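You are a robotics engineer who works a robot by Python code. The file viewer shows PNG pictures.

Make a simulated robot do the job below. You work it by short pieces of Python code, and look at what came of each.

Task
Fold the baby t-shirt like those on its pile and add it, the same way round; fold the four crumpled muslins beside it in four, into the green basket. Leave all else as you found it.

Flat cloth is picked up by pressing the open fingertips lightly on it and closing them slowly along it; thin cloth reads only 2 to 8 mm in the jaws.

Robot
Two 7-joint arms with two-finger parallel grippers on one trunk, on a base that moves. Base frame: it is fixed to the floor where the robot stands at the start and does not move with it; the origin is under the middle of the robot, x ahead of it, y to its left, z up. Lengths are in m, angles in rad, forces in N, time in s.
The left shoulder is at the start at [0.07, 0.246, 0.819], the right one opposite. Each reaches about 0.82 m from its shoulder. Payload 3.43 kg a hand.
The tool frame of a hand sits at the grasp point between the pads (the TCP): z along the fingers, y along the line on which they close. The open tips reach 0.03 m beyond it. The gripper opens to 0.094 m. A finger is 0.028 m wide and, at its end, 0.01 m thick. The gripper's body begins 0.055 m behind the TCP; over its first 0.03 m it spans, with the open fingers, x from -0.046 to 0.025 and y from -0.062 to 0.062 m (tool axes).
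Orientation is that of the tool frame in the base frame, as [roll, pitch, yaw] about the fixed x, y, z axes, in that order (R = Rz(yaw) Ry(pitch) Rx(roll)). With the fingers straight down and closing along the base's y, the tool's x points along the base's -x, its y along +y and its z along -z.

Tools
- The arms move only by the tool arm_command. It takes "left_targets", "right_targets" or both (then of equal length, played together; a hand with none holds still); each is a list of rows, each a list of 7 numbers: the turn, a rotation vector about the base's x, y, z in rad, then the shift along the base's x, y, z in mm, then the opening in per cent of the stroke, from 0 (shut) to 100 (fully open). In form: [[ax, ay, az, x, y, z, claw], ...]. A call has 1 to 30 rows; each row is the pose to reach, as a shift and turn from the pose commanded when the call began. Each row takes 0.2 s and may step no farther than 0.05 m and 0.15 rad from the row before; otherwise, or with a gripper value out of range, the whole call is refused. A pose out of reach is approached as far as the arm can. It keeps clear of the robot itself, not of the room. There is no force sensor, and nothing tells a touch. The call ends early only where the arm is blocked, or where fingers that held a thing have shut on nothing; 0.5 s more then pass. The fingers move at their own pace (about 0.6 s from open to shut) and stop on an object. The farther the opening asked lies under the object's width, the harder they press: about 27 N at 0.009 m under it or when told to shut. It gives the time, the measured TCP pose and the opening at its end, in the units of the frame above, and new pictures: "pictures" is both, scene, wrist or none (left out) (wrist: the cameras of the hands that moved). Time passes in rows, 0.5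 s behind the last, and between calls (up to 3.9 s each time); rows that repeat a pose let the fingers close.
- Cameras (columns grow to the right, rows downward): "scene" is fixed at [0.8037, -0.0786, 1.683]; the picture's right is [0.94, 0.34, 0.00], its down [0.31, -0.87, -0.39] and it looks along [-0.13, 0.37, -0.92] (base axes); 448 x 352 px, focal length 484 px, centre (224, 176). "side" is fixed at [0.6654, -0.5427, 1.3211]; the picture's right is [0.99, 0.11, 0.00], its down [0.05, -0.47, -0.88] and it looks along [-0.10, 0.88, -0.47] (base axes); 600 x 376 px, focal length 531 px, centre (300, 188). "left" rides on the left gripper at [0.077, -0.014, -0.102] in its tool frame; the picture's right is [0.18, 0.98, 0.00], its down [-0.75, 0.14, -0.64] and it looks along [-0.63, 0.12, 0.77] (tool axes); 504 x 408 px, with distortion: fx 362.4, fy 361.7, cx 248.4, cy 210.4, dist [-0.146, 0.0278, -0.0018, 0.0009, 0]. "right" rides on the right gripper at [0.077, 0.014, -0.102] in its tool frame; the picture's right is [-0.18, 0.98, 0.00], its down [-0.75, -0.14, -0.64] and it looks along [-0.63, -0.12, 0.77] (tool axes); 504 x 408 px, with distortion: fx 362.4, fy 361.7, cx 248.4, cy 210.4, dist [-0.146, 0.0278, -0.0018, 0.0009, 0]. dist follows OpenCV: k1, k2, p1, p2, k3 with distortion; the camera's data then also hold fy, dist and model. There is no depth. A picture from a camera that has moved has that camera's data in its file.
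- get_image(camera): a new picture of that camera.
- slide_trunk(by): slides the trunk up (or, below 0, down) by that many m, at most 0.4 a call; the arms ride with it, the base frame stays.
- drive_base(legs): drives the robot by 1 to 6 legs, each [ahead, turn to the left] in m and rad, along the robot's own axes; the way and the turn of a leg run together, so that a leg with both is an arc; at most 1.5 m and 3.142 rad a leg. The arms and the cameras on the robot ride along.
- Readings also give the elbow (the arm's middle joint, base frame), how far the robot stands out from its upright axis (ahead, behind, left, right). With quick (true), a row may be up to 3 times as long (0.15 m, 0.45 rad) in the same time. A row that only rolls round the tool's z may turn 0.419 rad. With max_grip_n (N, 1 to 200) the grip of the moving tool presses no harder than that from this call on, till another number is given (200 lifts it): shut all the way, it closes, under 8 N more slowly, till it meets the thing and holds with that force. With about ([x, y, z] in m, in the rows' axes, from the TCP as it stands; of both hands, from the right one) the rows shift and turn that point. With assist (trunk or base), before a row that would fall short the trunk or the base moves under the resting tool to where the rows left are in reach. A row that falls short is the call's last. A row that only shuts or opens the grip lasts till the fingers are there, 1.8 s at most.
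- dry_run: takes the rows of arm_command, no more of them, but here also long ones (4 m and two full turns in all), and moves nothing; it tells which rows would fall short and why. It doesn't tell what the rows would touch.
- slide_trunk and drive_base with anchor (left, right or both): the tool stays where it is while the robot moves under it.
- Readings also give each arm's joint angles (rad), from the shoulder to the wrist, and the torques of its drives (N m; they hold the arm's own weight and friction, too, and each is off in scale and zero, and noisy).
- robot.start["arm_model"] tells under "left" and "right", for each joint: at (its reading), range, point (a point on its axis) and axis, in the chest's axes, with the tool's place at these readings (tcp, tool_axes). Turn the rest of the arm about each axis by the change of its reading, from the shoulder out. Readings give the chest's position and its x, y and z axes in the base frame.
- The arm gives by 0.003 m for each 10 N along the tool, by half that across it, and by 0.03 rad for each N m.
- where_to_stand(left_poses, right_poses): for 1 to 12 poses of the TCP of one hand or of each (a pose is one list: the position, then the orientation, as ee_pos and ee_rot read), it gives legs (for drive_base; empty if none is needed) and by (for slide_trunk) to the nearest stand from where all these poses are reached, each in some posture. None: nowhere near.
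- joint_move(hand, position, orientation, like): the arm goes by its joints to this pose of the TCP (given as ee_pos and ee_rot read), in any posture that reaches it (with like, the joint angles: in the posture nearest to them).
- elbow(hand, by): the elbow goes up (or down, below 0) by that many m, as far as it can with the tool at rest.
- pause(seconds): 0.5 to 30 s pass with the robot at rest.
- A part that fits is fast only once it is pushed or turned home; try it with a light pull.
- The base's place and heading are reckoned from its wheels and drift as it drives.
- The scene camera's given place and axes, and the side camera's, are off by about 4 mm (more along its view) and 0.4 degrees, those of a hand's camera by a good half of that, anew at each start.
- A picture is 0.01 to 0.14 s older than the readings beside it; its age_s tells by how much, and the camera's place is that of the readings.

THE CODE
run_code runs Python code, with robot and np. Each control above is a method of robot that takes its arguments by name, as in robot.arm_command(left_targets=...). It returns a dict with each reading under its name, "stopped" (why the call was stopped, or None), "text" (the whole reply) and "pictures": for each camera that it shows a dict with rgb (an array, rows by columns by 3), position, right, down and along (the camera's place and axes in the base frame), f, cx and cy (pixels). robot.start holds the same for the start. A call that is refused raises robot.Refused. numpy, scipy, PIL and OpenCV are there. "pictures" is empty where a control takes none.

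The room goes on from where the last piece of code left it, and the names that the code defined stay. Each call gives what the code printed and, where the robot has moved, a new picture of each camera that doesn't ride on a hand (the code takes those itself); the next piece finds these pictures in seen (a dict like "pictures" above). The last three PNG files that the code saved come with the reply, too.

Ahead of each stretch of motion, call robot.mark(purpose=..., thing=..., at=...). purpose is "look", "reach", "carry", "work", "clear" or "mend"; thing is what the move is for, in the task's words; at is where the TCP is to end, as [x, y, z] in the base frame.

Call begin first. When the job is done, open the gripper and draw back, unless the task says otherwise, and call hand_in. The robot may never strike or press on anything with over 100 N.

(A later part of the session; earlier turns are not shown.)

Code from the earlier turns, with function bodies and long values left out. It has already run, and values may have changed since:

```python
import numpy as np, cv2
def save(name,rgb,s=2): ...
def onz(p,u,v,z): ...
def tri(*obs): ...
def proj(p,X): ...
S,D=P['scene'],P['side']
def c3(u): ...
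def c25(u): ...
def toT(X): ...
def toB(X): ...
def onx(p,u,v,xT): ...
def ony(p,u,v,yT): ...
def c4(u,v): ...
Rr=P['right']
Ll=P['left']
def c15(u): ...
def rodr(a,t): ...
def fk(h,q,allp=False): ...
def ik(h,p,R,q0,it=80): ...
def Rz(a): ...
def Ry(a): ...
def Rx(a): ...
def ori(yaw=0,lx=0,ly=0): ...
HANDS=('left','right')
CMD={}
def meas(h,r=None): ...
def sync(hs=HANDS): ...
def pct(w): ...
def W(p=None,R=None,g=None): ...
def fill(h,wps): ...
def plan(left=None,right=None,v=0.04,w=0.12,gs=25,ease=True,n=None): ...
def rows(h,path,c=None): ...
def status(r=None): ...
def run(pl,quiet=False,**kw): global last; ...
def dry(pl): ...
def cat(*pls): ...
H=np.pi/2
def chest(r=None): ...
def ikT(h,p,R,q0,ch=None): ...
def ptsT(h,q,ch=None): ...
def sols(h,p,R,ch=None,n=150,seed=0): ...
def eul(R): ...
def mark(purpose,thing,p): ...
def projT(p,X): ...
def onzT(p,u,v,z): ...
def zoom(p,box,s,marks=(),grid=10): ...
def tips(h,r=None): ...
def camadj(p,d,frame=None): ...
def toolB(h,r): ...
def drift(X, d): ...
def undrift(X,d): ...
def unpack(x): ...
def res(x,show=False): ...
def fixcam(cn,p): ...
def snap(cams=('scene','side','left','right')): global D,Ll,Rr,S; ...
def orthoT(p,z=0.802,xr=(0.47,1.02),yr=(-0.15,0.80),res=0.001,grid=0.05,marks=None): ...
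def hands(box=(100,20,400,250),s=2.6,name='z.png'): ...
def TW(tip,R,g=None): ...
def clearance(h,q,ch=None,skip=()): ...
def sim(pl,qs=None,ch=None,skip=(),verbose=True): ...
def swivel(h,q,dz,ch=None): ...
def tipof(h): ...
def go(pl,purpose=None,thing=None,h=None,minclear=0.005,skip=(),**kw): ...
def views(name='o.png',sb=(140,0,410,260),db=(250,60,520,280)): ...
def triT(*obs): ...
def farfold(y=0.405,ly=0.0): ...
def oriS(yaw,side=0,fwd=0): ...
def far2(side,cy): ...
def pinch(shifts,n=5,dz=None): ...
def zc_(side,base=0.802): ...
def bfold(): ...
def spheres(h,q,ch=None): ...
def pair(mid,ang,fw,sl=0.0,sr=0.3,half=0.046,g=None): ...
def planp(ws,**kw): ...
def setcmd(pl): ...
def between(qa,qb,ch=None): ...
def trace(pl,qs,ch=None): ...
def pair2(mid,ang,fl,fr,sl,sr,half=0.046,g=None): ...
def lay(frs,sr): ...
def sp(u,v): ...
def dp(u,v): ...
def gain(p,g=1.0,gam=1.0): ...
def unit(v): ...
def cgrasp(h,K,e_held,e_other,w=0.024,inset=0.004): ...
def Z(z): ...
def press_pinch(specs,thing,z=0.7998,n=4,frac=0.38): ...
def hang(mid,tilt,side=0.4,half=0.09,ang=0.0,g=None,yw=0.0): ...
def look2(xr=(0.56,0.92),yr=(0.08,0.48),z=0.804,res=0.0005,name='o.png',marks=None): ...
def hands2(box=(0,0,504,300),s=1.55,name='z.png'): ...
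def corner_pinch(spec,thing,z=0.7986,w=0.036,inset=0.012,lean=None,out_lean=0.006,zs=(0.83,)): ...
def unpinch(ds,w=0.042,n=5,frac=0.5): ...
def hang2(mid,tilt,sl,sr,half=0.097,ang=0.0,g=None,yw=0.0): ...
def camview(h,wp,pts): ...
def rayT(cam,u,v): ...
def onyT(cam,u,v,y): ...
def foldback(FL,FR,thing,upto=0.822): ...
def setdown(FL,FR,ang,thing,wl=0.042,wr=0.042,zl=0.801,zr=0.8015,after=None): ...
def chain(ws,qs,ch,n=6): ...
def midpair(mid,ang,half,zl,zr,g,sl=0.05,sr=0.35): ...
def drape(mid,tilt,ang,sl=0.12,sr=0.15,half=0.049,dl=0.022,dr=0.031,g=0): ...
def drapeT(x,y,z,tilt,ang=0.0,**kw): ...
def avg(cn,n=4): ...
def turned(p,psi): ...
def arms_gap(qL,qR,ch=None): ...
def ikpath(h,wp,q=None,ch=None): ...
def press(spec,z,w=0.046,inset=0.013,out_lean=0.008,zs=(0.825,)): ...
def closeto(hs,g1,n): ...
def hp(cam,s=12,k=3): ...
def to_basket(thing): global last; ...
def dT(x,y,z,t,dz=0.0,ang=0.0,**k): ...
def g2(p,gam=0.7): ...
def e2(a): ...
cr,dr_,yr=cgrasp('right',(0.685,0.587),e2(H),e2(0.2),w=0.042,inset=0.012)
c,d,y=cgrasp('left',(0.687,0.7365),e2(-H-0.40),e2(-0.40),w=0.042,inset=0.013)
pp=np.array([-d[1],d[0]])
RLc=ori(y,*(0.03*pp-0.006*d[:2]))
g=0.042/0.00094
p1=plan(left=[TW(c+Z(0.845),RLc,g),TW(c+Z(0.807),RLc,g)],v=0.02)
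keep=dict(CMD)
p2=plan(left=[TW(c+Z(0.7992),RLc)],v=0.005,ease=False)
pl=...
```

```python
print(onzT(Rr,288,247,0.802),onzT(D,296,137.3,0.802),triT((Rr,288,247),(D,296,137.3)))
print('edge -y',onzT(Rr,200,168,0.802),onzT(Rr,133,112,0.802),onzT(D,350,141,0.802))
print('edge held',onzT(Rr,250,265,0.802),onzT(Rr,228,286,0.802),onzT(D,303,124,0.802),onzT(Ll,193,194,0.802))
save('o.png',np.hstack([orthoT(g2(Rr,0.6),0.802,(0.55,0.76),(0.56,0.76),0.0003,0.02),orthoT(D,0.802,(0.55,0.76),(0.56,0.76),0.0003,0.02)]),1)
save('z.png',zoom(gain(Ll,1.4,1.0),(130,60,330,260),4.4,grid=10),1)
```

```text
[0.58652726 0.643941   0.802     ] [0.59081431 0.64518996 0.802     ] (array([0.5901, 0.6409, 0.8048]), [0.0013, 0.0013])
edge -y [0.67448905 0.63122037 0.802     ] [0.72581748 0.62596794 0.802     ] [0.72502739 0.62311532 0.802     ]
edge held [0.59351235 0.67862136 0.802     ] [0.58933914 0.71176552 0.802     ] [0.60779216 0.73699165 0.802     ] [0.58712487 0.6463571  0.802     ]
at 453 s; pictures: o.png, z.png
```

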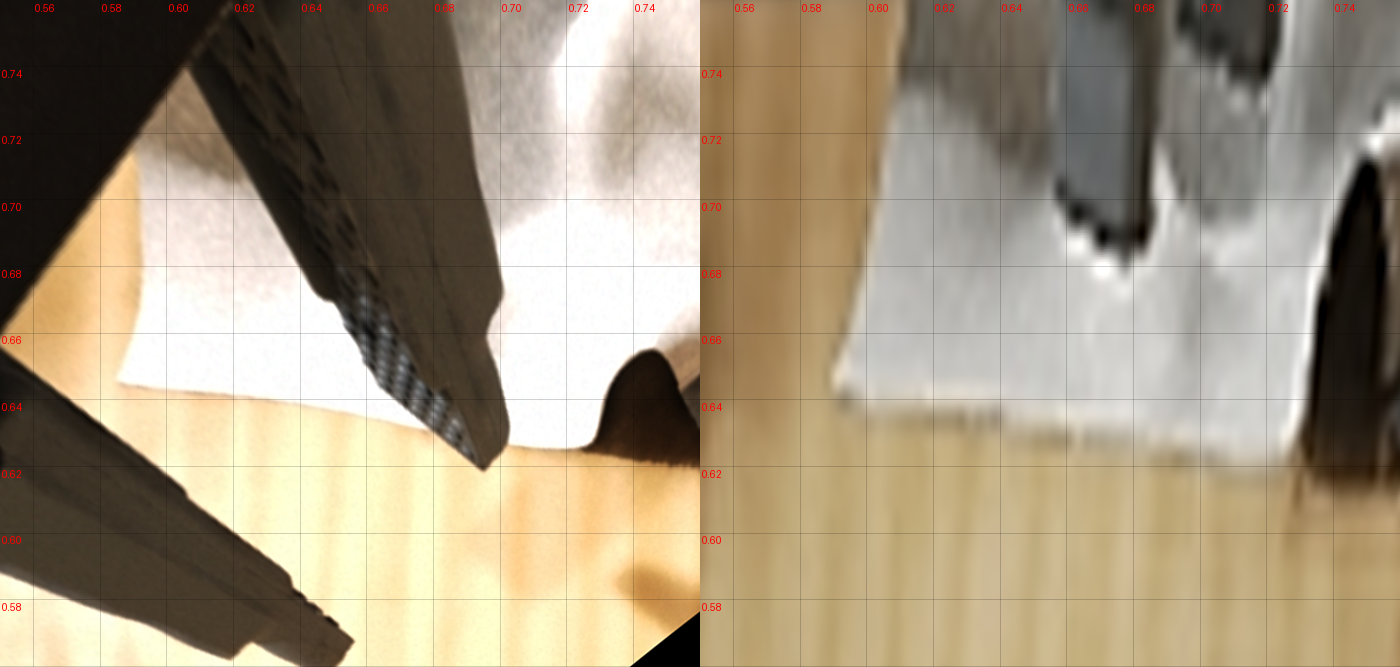

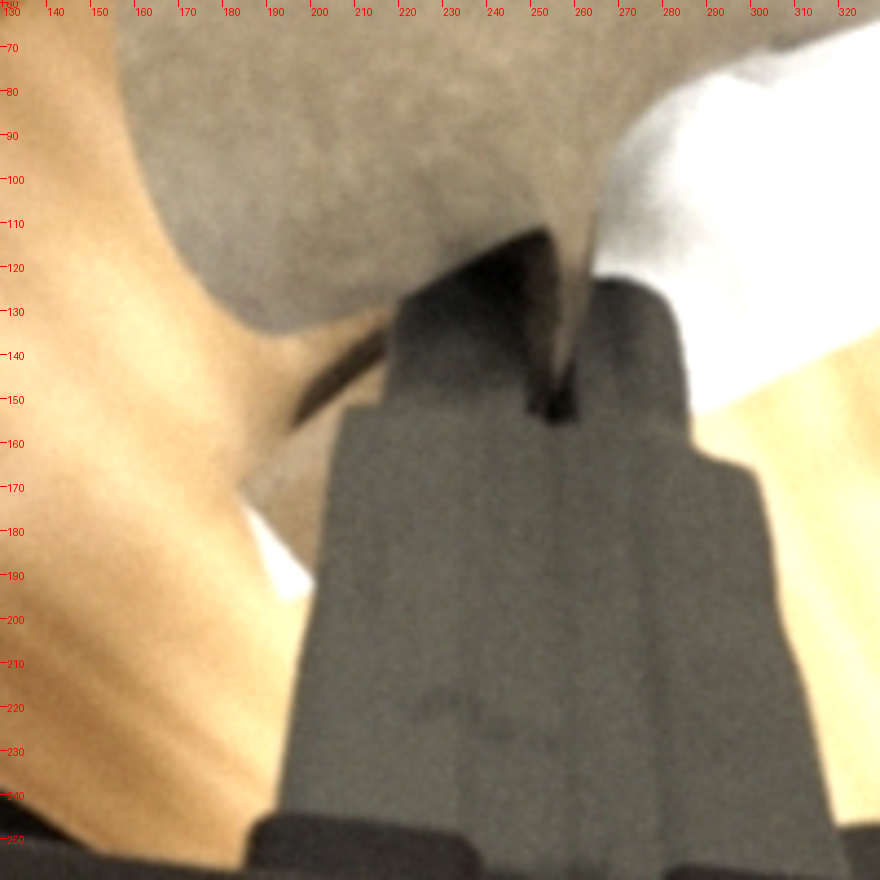

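```python
K=(0.588,0.644)
cr,dr_,yr=cgrasp('right',K,unit([0.15,0.99,0])[:2],unit([0.99,-0.13,0])[:2],w=0.044,inset=0.013);print(cr,dr_,yr)
RRc=ori(yr,*(-0.008*dr_[:2]));g=0.044/0.00094
RLh=ori(-H-0.65,0.05,-0.45)
tl=np.array([0.68,0.747,0.918])
p1=plan(left=[TW(tl,RLh,0),TW(tl,RLh,0),TW(tl,RLh,0)],right=[TW((0.635,0.63,0.85),ori(yr,0.02,0.03),g),TW(cr+Z(0.825),RRc,g),TW(cr+Z(0.807),RRc,g)],v=0.025)
sim(p1,skip=('heaps',));print(len(p1['left']))
```

```text
[0.61596998 0.66503997 0.        ] [0.79914221 0.60114202 0.        ] 2.2157257287889642
left end q [ 1.88  0.86  1.22  1.37 -0.37 -1.72 -1.68] max ik err 0.0 elbow [0.33 0.83 1.13] clear (0.048, 'shelf', 'body', 1)
right end q [ 1.54 -0.32  1.43  0.93 -0.97 -1.75 -0.01] max ik err 0.0 elbow [0.62 0.33 1.07] clear (0.058, 'shelf', 'fore', 0)
between arms (0.033, 'box', 'wrist', 5)
7
at 453 s; pictures: none, as the robot has not moved
```

```python
keep=dict(CMD);setcmd(p1)
p2=plan(left=[TW(tl,RLh,0)],right=[TW(cr+Z(0.7984),RRc)],v=0.005,ease=False);CMD.update(keep)
go(cat(p1,p2),'reach','white muslin',h='right',skip=('heaps',))
snap()
save('z.png',np.hstack([zoom(gain(Ll,1.0,1.0),(0,0,504,330),1.55,grid=20),zoom(g2(Rr,0.8),(0,0,504,330),1.55,grid=20)]),1)
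```

```text
left end q [ 1.88  0.86  1.22  1.37 -0.37 -1.72 -1.68] max ik err 0.0 elbow [0.33 0.83 1.13] clear (0.048, 'shelf', 'body', 1)
right end q [ 1.52 -0.33  1.42  0.93 -0.99 -1.73 -0.02] max ik err 0.0 elbow [0.62 0.33 1.06] clear (0.058, 'shelf', 'fore', 0)
between arms (0.033, 'box', 'wrist', 5)
left T [0.6778 0.7596 0.9447] err mm [-0.7 -0.4 -0.3] rot err 0.006 w 0.0026 q [ 1.88  0.86  1.21  1.38 -0.38 -1.71 -1.68] elb [0.33 0.83 1.13]
right T [0.6162 0.6652 0.8317] err mm [ 0.  -0.   3.3] rot err 0.005 w 0.0438 q [ 1.52 -0.32  1.43  0.93 -0.99 -1.74 -0.01] elb [0.62 0.33 1.06]
chest [0.262 0.314 1.078] t 455.5 stopped None
at 456 s; pictures: scene, side, z.png
```

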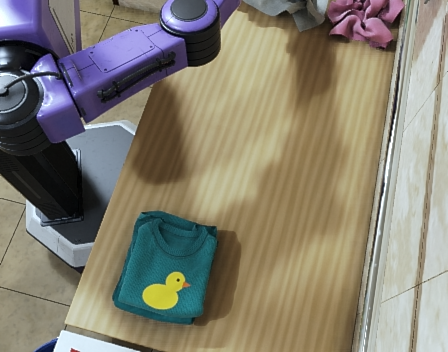

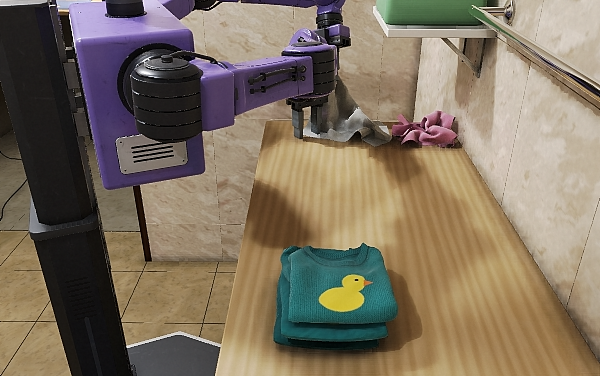

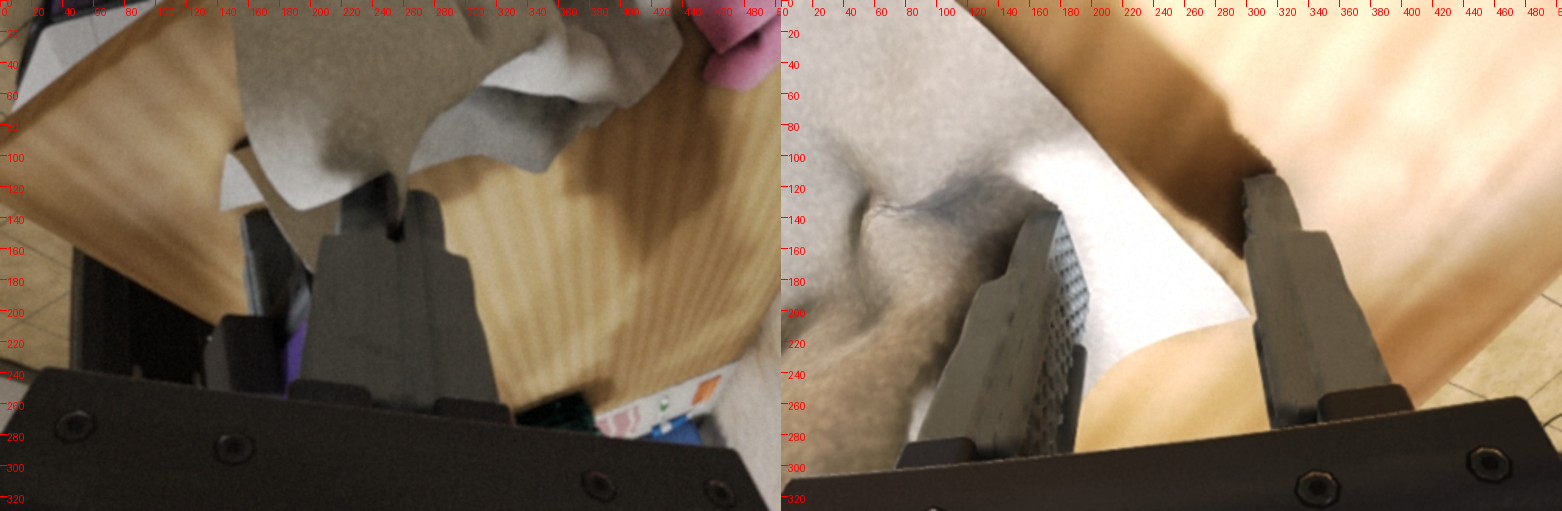

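```python
for z in (0.802,0.807,0.812): print(onzT(Rr,303,203,z).round(4),onzT(Rr,240,216,z).round(4),onzT(Rr,200,246,z).round(4),onzT(Rr,215,110,z).round(4),onzT(Ll,142,135,z).round(4))
save('o.png',np.hstack([orthoT(g2(Rr,0.8),0.802,(0.56,0.70),(0.60,0.76),0.0002,0.02),orthoT(gain(Ll,1.3,1),0.802,(0.56,0.70),(0.60,0.76),0.0002,0.02)]),1)
save('z.png',zoom(D,(280,80,400,160),9,grid=10),1)
```

```text
[0.5805 0.6764 0.802 ] [0.6029 0.6961 0.802 ] [0.6124 0.7232 0.802 ] [0.6341 0.6525 0.802 ] [0.5812 0.6732 0.802 ]
[0.5832 0.6733 0.807 ] [0.6047 0.6922 0.807 ] [0.6138 0.7182 0.807 ] [0.6347 0.6502 0.807 ] [0.5842 0.6779 0.807 ]
[0.5858 0.6701 0.812 ] [0.6064 0.6883 0.812 ] [0.6152 0.7132 0.812 ] [0.6353 0.648  0.812 ] [0.5873 0.6825 0.812 ]
at 456 s; pictures: o.png, z.png
```

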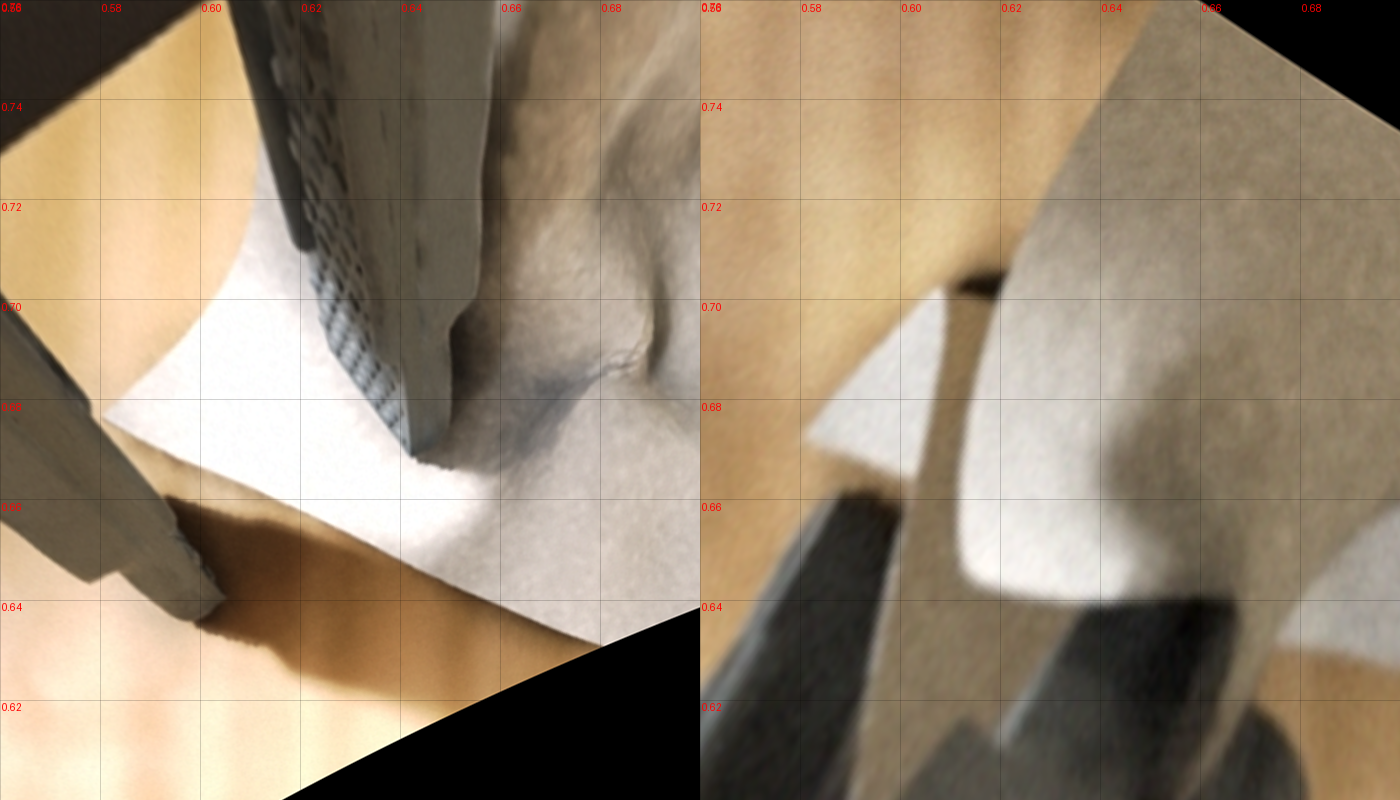

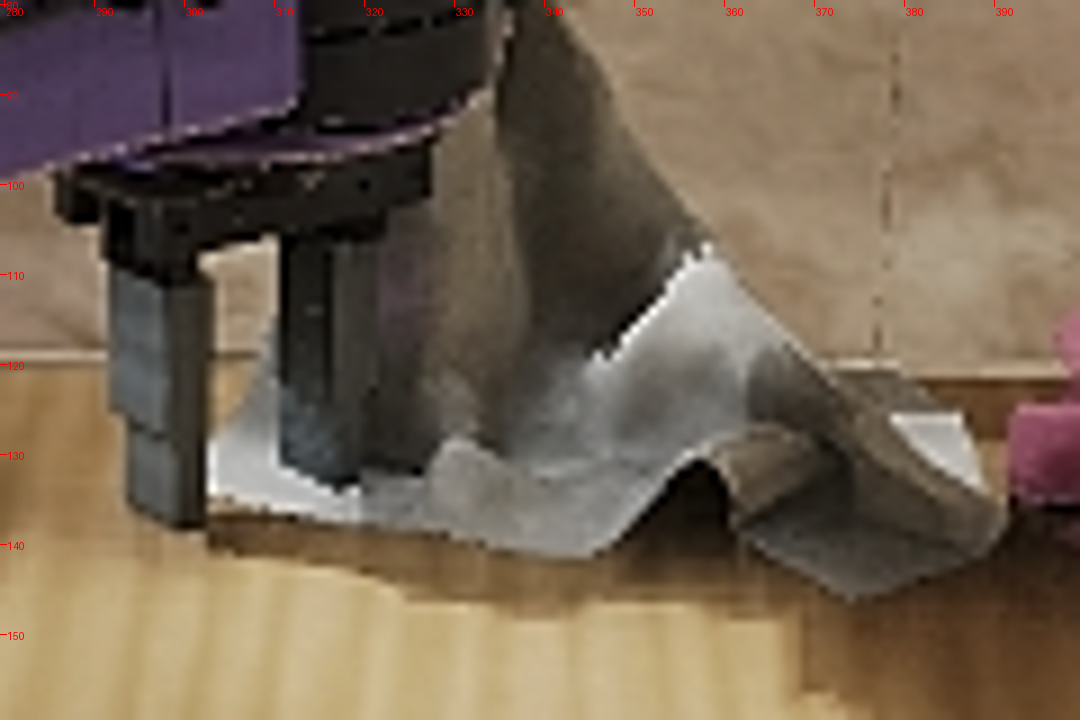

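```python
K=(0.582,0.675)
cr2,dr2,yr2=cgrasp('right',K,unit([0.65,0.76,0])[:2],unit([0.91,-0.42,0])[:2],w=0.042,inset=0.012);print(cr2,dr2,yr2)
RRc2=ori(yr2,*(-0.008*dr2[:2]));g=0.042/0.00094
pl=plan(right=[TW(cr+Z(0.811),RRc),TW(cr2+Z(0.813),RRc2,g)],v=0.012)
go(pl,'mend','white muslin',h='right',skip=('heaps',))
snap()
save('o.png',np.hstack([orthoT(g2(Rr,0.8),0.802,(0.56,0.70),(0.60,0.76),0.0002,0.02),orthoT(gain(Ll,1.3,1),0.802,(0.56,0.70),(0.60,0.76),0.0002,0.02)]),1)
save('z.png',np.hstack([zoom(gain(Ll,1.0,1.0),(0,0,504,330),1.55,grid=20),zoom(g2(Rr,0.8),(0,0,504,330),1.55,grid=20)]),1)
```

```text
[0.61423724 0.68205412 0.        ] [0.97688597 0.2137611  0.        ] 1.7862197654798369
right end q [ 1.46 -0.37  1.57  0.85 -1.09 -1.85  0.43] max ik err 0.0054 elbow [0.61 0.34 1.05] clear (0.091, 'table', 'body', 0)
left T [0.6783 0.7605 0.9444] err mm [-0.2  0.5 -0.6] rot err 0.006 w 0.0026 q [ 1.89  0.86  1.21  1.38 -0.38 -1.71 -1.68] elb [0.33 0.83 1.13]
right T [0.615  0.6818 0.8425] err mm [ 0.5 -0.3 -0.5] rot err 0.007 w 0.041 q [ 1.57 -0.41  1.4   0.79 -0.9  -1.74  0.35] elb [0.6  0.35 1.07]
chest [0.263 0.315 1.077] t 457.3 stopped None
at 457 s; pictures: scene, side, o.png, z.png
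```

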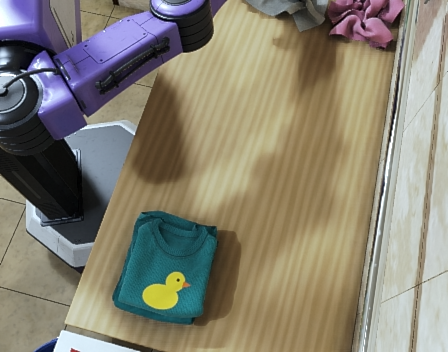

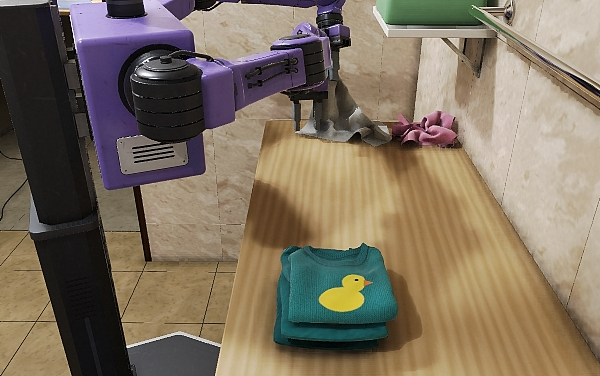

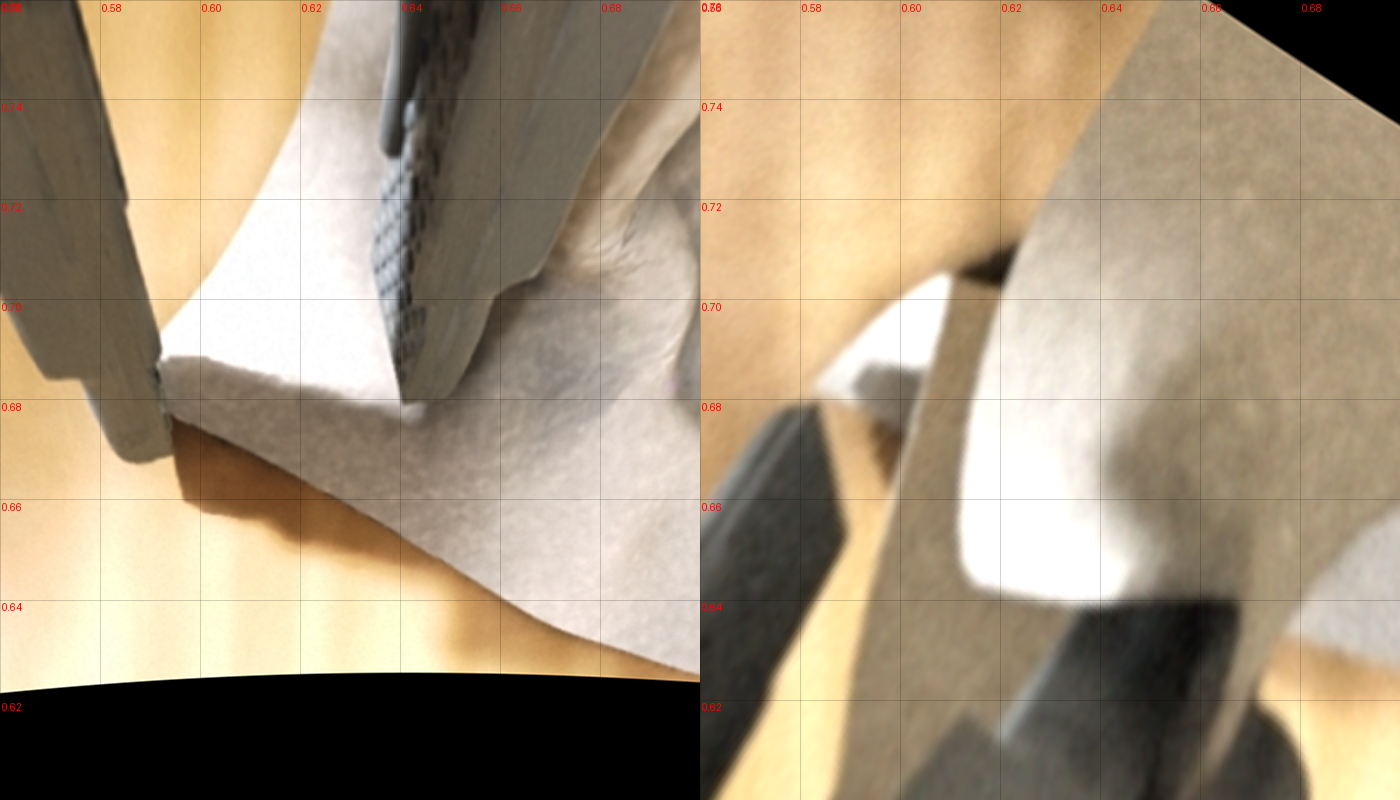

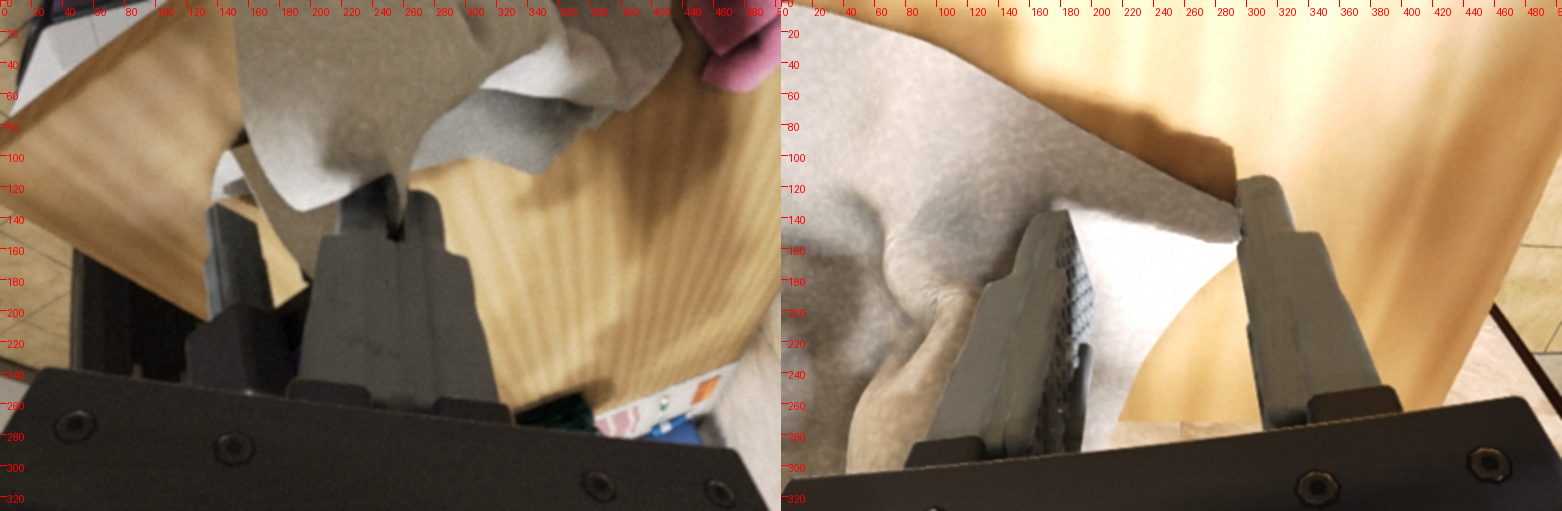

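```python
tl2=np.array([0.677,0.745,0.897])
p1=plan(left=[TW(tl2,RLh,0)],right=[TW(cr2+[0.001,0.002,0.811],RRc2,g)],v=0.012)
keep=dict(CMD);setcmd(p1)
p2=plan(left=[TW(tl2,RLh,0)],right=[TW(cr2+[0.002,0.003,0.7984],RRc2)],v=0.005,ease=False);CMD.update(keep)
go(cat(p1,p2),'reach','white muslin',h='right',skip=('heaps',))
snap()
save('z.png',np.hstack([zoom(gain(Ll,1.0,1.0),(0,0,504,330),1.55,grid=20),zoom(g2(Rr,0.8),(0,0,504,330),1.55,grid=20)]),1)
```

```text
left end q [ 1.86  0.87  1.21  1.4  -0.41 -1.67 -1.71] max ik err 0.0001 elbow [0.33 0.84 1.13] clear (0.056, 'shelf', 'body', 0)
right end q [ 1.37 -0.37  1.67  0.83 -1.22 -1.89  0.44] max ik err 0.0128 elbow [0.61 0.34 1.03] clear (0.081, 'table', 'body', 4)
between arms (0.02, 'box', 'wrist', 4)
Traceback (most recent call last):
  File "code189", line 5, in <module>
    go(cat(p1,p2),'reach','white muslin',h='right',skip=('heaps',))
    ~~^^^^^^^^^^^^^^^^^^^^^^^^^^^^^^^^^^^^^^^^^^^^^^^^^^^^^^^^^^^^^
  File "code26", line 7, in go
    raise RuntimeError('NOT RUN: %s clear %s'%(d['text'],w_))
RuntimeError: NOT RUN: right hand would fall short: row 3, 4, 5 (row 3: joint 2 at its end (1 is at the shoulder); short by 0.005 m and 0.0 rad; the last pose is in reach with the trunk moved by -0.05 m; with assist the robot looks for a place from which the rows are in reach) clear 0.056
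at 457 s; pictures: scene, side
```

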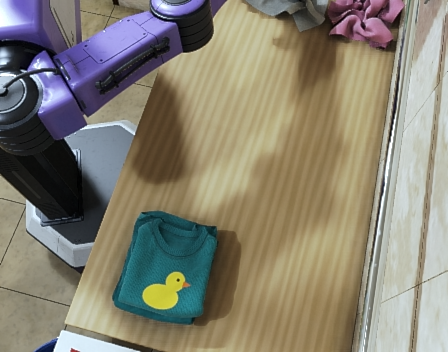

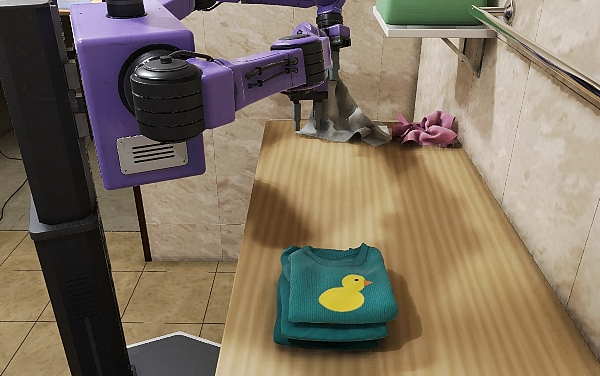

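```python
print(CMD['right'][0],tipof('right'))
mark('reach','white muslin',CMD['right'][0]-Z(0.0145))
k0={h:CMD[h] for h in HANDS}
last=robot.slide_trunk(by=-0.0145);print(last['stopped'])
for h in HANDS: CMD[h]=(k0[h][0]-Z(0.0145),k0[h][1],k0[h][2])
status();print(last['text'][:1500])
snap()
save('z.png',np.hstack([zoom(gain(Ll,1.0,1.0),(0,0,504,330),1.55,grid=20),zoom(g2(Rr,0.8),(0,0,504,330),1.55,grid=20)]),1)
```

```text
[0.61447169 0.68210542 0.84299904] [0.61423724 0.68205412 0.813     ]
None
left T [0.6776 0.7599 0.9304] err mm [-1.  -0.2 -0.1] rot err 0.006 w 0.0026 q [ 1.89  0.86  1.21  1.38 -0.38 -1.71 -1.68] elb [0.33 0.83 1.12]
right T [0.6147 0.6821 0.8318] err mm [ 0.3 -0.   3.3] rot err 0.003 w 0.041 q [ 1.56 -0.41  1.41  0.79 -0.92 -1.75  0.36] elb [0.6  0.35 1.06]
chest [0.262 0.314 1.064] t 458.1 stopped None
time_s: 458.1
left_ee_pos: [0.6057, 0.8183, 0.9304]
left_ee_rot: [2.817, 0.318, 0.962]
left_grip_width: 0.0026
left_joint angles: [1.887, 0.862, 1.211, 1.381, -0.377, -1.71, -1.684]
left_joint torques: [12.37, -1.13, 7.77, -2.86, 0.58, 0.12, 0.11]
left_elbow: [0.256, 0.861, 1.119]
right_ee_pos: [0.5502, 0.7351, 0.8318]
right_ee_rot: [3.135, 0.002, -1.265]
right_grip_width: 0.041
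right_joint angles: [1.564, -0.412, 1.41, 0.794, -0.916, -1.749, 0.365]
right_joint torques: [12.91, 0.11, 4.44, -0.43, 0.0, 0.08, 0.01]
right_elbow: [0.567, 0.402, 1.057]
trunk travel left (down, up): [-0.644, 0.196]
robot x, y, heading: [0.2352, 0.3344, 0.502]
stands out: [0.66, 0.27, 0.52, 0.32]
chest position: [0.2324, 0.3364, 1.0637]
chest axes: [[0.8762, 0.482, 0.001], [-0.482, 0.8762, 0.0001], [-0.0008, -0.0006, 1.0]]
at 458 s; pictures: scene, side, z.png
```

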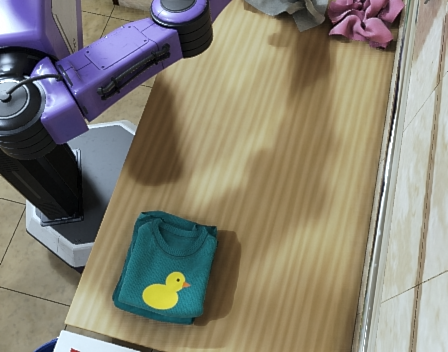

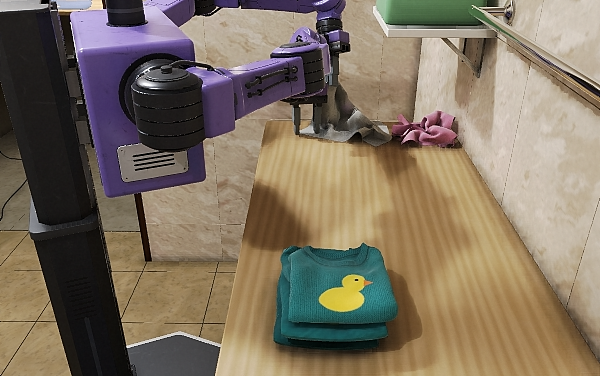

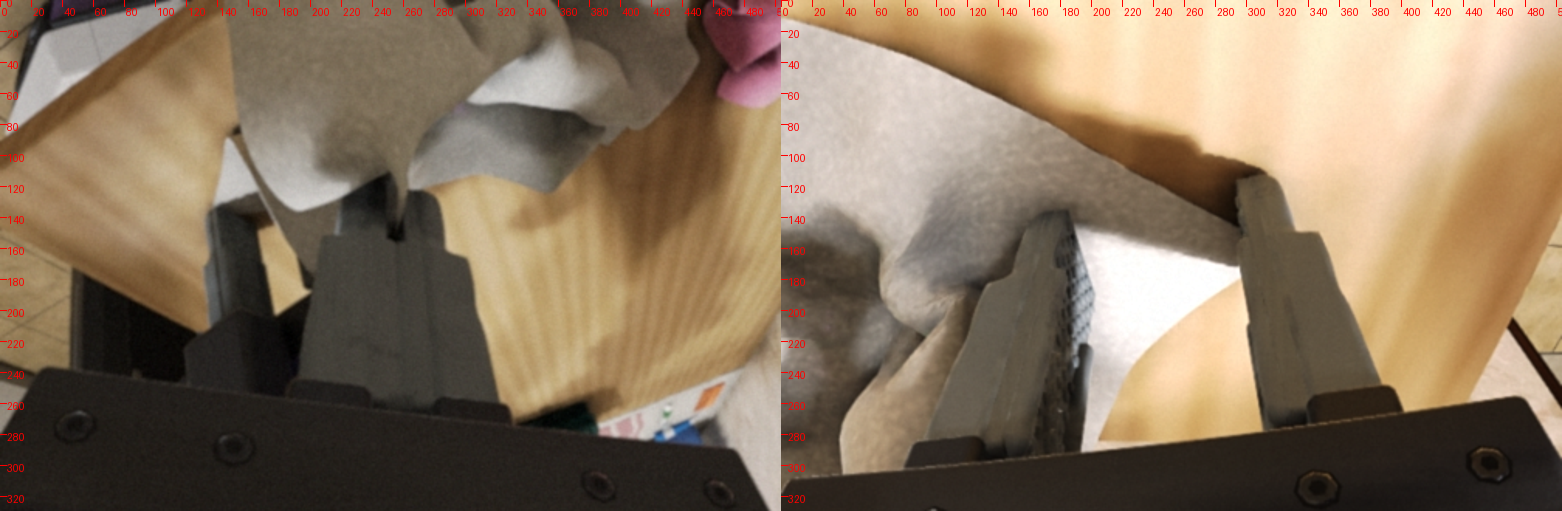

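```python
go(closeto(['right'],0,8),'reach','white muslin',h='right',skip=('heaps',))
print(last['right_joint torques'])
snap()
save('z.png',np.hstack([zoom(gain(Ll,1.0,1.0),(0,0,504,330),1.55,grid=20),zoom(g2(Rr,0.8),(0,0,504,330),1.55,grid=20)]),1)
```

```text
right end q [ 1.46 -0.37  1.57  0.85 -1.09 -1.85  0.43] max ik err 0.0053 elbow [0.61 0.34 1.03] clear (0.081, 'table', 'body', 0)
left T [0.6778 0.76   0.9301] err mm [-0.8 -0.1 -0.4] rot err 0.006 w 0.0026 q [ 1.88  0.86  1.21  1.38 -0.38 -1.71 -1.68] elb [0.33 0.83 1.12]
right T [0.6151 0.682  0.8318] err mm [ 0.7 -0.1  3.3] rot err 0.007 w 0.0016 q [ 1.57 -0.41  1.41  0.8  -0.92 -1.74  0.36] elb [0.6  0.35 1.06]
chest [0.262 0.314 1.064] t 465.2 stopped None
[12.55, -0.68, 4.11, 0.34, 0.17, 0.26, -0.01]
at 465 s; pictures: scene, side, z.png
```

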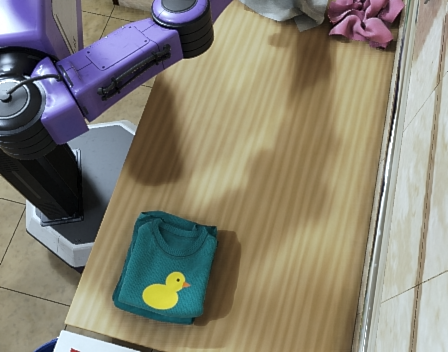

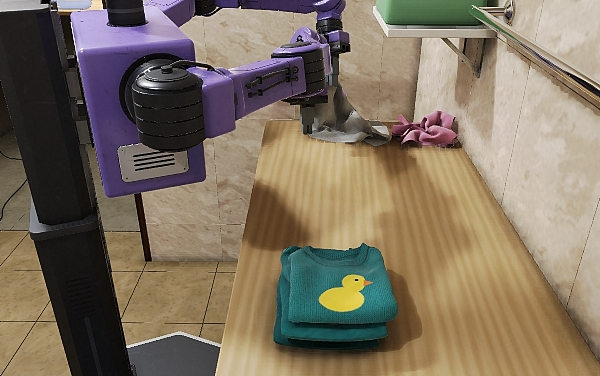

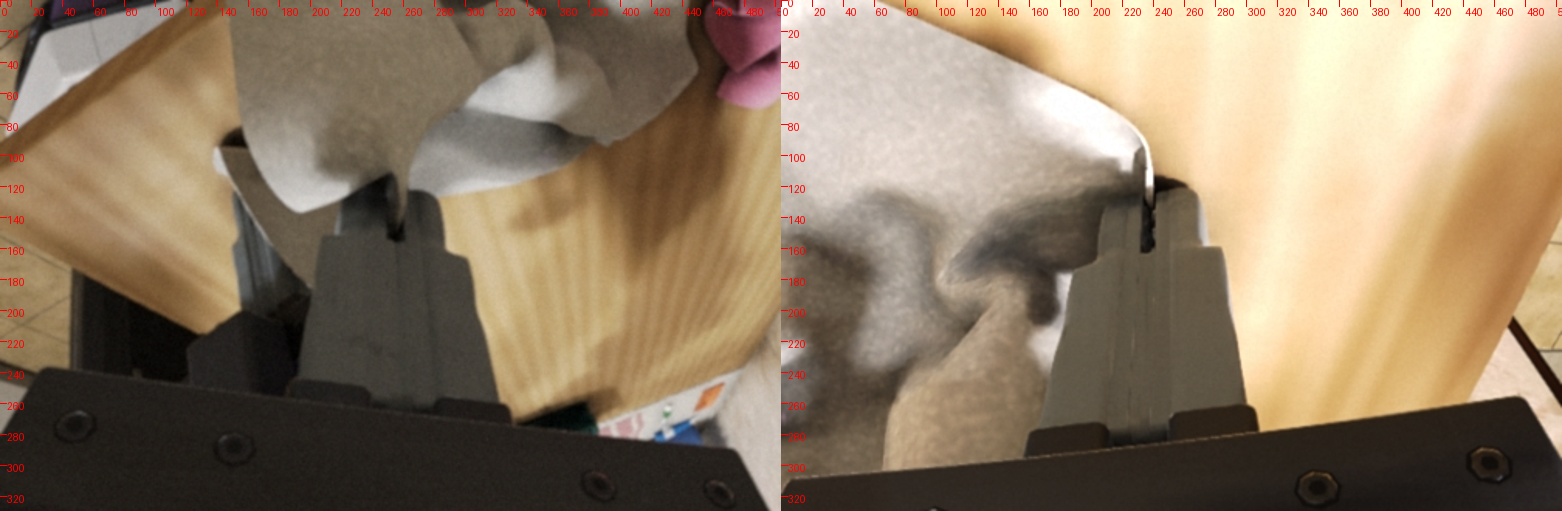

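```python
OFF=dict(l=0.38,r=0.0)
def hangO(mid,tilt,side,half,ang=0.0,g=0,yw=0.0):
    return hang(mid,tilt,side,half,ang,g,yw+OFF['l'])[0],hang(mid,tilt,side,half,ang,g,yw+OFF['r'])[1]
c,Rc=chest();psi=np.arctan2(Rc[1,0],Rc[0,0])-0.02;c0=c*[1,1,0];print(psi)
mid=turned((0.675,0.275,1.07),psi)
hw=hangO(mid,0.4,0.42,0.094,ang=psi)
h2=hangO((0.638,0.615,0.98),0.25,0.35,0.08,ang=0.1,yw=0.15)
pl=plan(left=[TW((0.667,0.747,0.92),ori(-H-0.6,0.08,-0.45),0),h2[0],hw[0]],right=[TW((0.617,0.655,0.845),ori(yr2,0.03,0.08),0),h2[1],hw[1]],v=0.035)
go(pl,'carry','white muslin',skip=('heaps',))
snap();views('o.png',sb=(140,0,410,260),db=(250,0,520,220))
```

```text
0.39192206837096377
left end q [ 2.46  0.86  1.3   2.17 -0.74 -1.28 -0.4 ] max ik err 0.0002 elbow [0.28 0.81 1.22] clear (0.059, 'shelf', 'body', 0)
right end q [ 1.93  1.19  1.86  2.26 -0.73 -1.69  0.05] max ik err 0.0001 elbow [ 0.64 -0.07  1.12] clear (0.082, 'shelf', 'body', 8)
between arms (0.035, 'box', 'wrist', 0)
left T [0.6081 0.5277 1.0943] err mm [-0.  -1.9 -0.9] rot err 0.01 w 0.0026 q [ 2.45  0.86  1.31  2.18 -0.75 -1.26 -0.4 ] elb [0.28 0.81 1.22]
right T [0.6873 0.3353 1.0943] err mm [-2.   2.  -0.9] rot err 0.013 w 0.0016 q [ 1.91  1.19  1.88  2.26 -0.73 -1.67  0.04] elb [ 0.64 -0.07  1.12]
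chest [0.263 0.315 1.065] t 469.0 stopped None
at 469 s; pictures: scene, side, o.png
```

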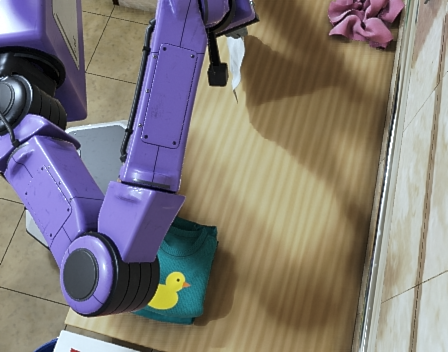

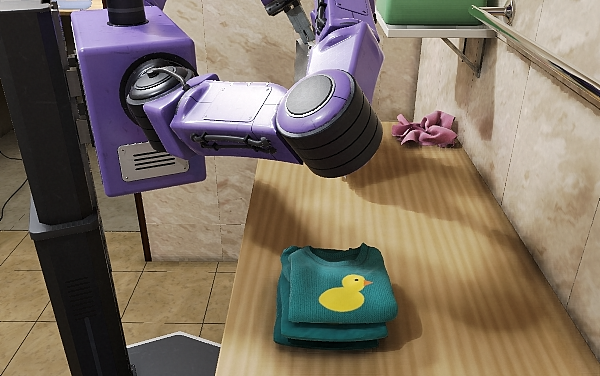

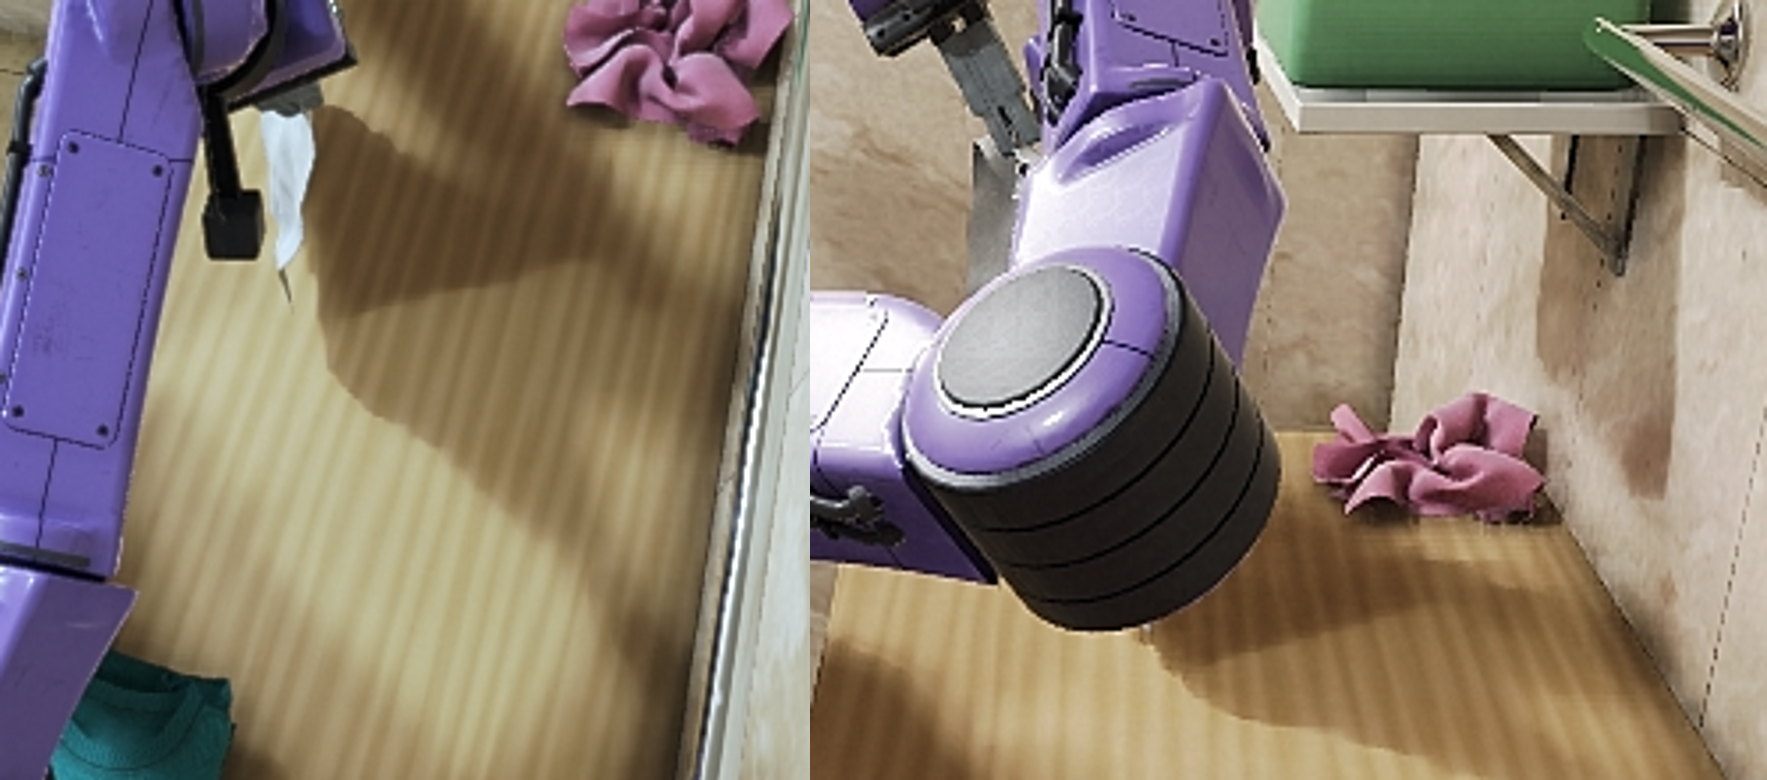

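```python
mark('carry','white muslin',c0+Rz(-0.395)@(CMD['left'][0]-c0))
last=robot.drive_base(legs=[[0,-0.395]]);print(last['stopped']);sync();status()
c,Rc=chest();print('heading',np.arctan2(Rc[1,0],Rc[0,0]),tipof('left'),tipof('right'),CMD['left'][2],CMD['right'][2])
snap();views('o.png',sb=(140,0,410,260),db=(220,0,490,250));hands2(box=(0,0,504,330))
```

```text
None
left T [0.6637 0.374  1.0944] err mm [0. 0. 0.] rot err 0.0 w 0.0026 q [ 2.45  0.86  1.31  2.18 -0.75 -1.26 -0.4 ] elb [0.47 0.76 1.22]
right T [0.6618 0.1654 1.0942] err mm [0. 0. 0.] rot err 0.0 w 0.0016 q [ 1.91  1.19  1.87  2.26 -0.73 -1.67  0.04] elb [ 0.46 -0.19  1.12]
chest [0.263 0.314 1.065] t 471.0 stopped None
heading 0.008967165885546956 [0.67418557 0.36143139 1.06925918] [0.67241857 0.17790513 1.06907134] 0.0 0.0
at 471 s; pictures: scene, side, o.png, z.png
```

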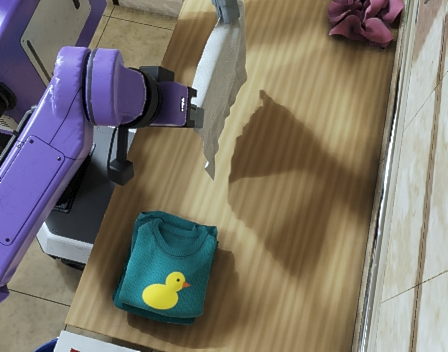

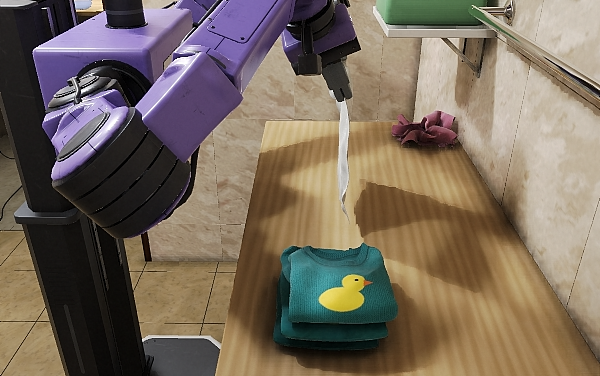

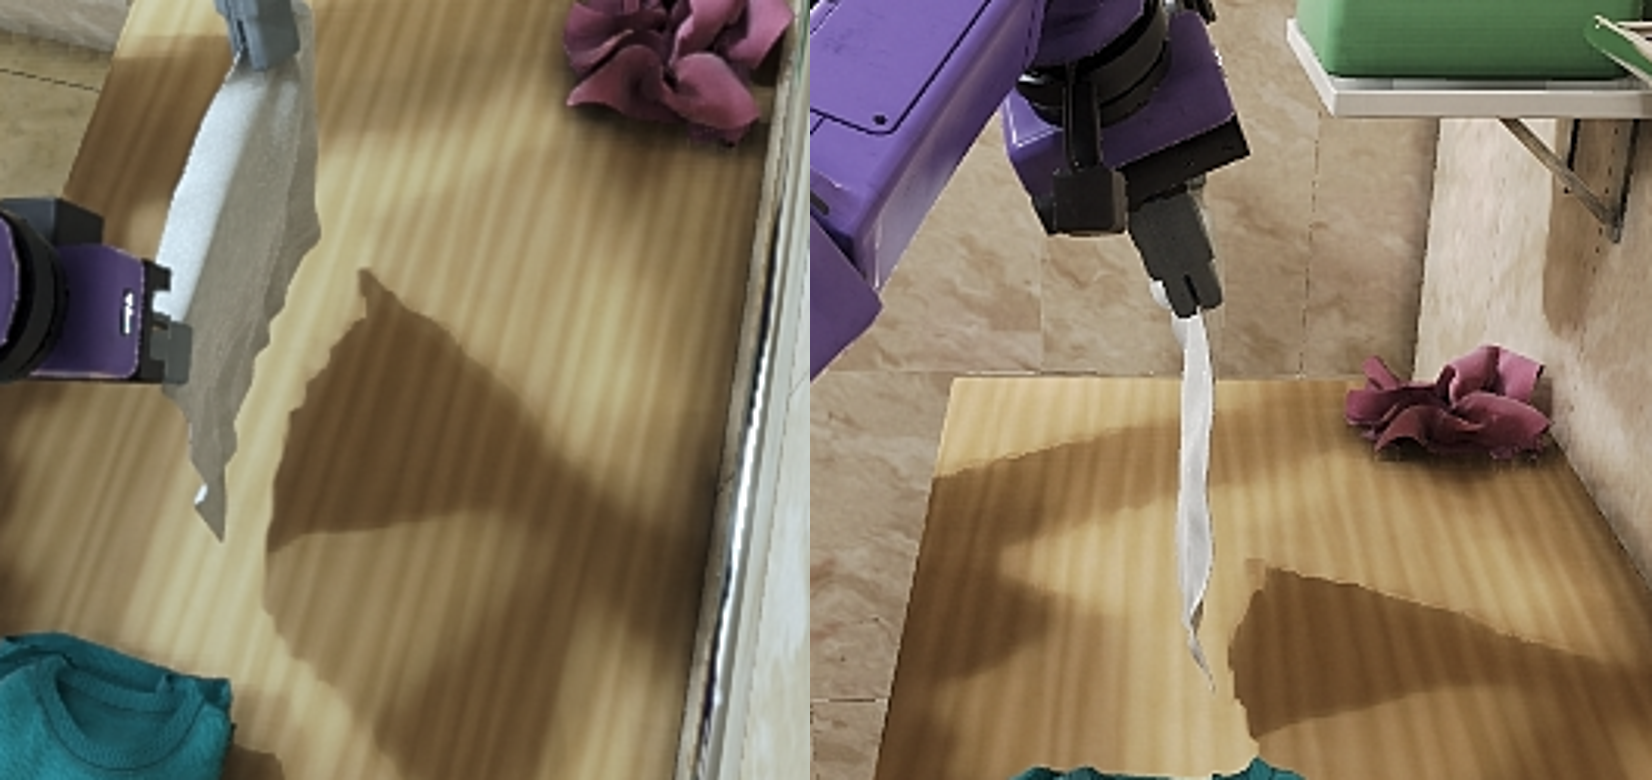

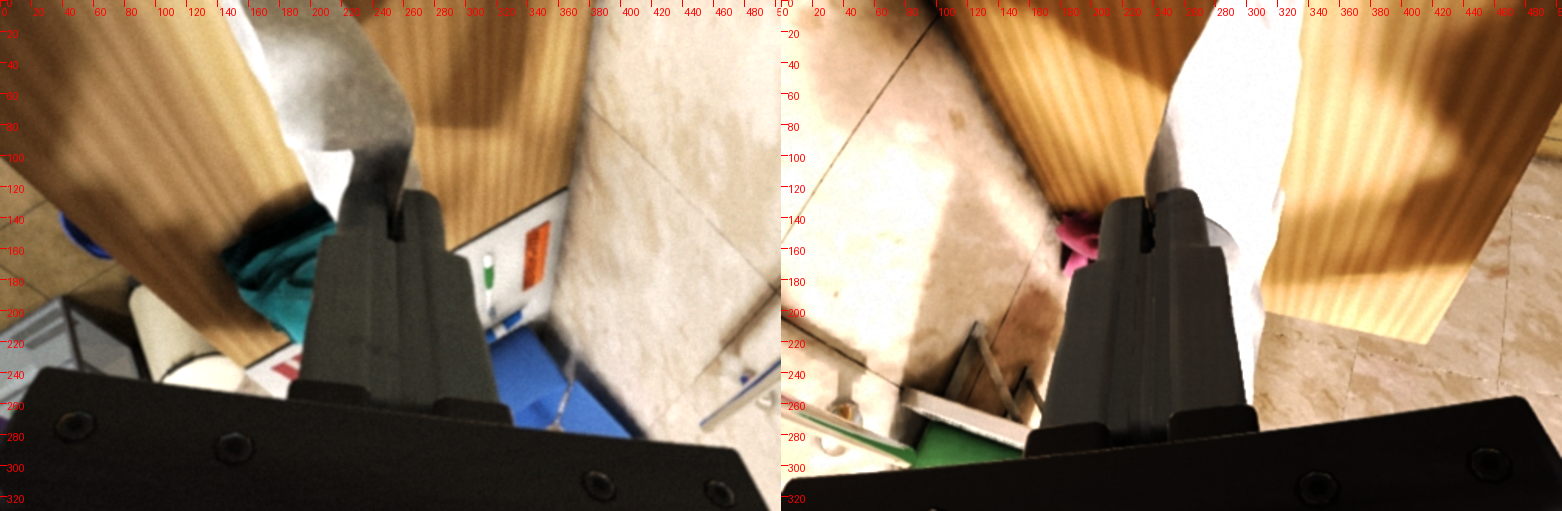

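```python
print(triT((S,214,180.5),(D,349,221)))
save('z.png',np.hstack([zoom(S,(180,0,280,200),4.4,grid=10),zoom(D,(310,80,380,240),5.5,grid=10)]),1)
for x in (0.665,0.675,0.685):
    # intersect scene ray with plane x
    for (u,v) in [(246,80),(214,180.5)]:
        a=onzT(S,u,v,0.8);b=onzT(S,u,v,0.9);t=(x-a[0])/(b[0]-a[0]);print(x,(a+t*(b-a)).round(3),end=' ')
    print()
```

```text
(array([0.6918, 0.1774, 0.8438]), [0.0021, 0.0021])
0.665 [0.665 0.613 0.537] 0.665 [0.665 0.269 0.609] 
0.675 [0.675 0.555 0.624] 0.675 [0.675 0.237 0.69 ] 
0.685 [0.685 0.497 0.711] 0.685 [0.685 0.205 0.772]
at 471 s; pictures: z.png
```

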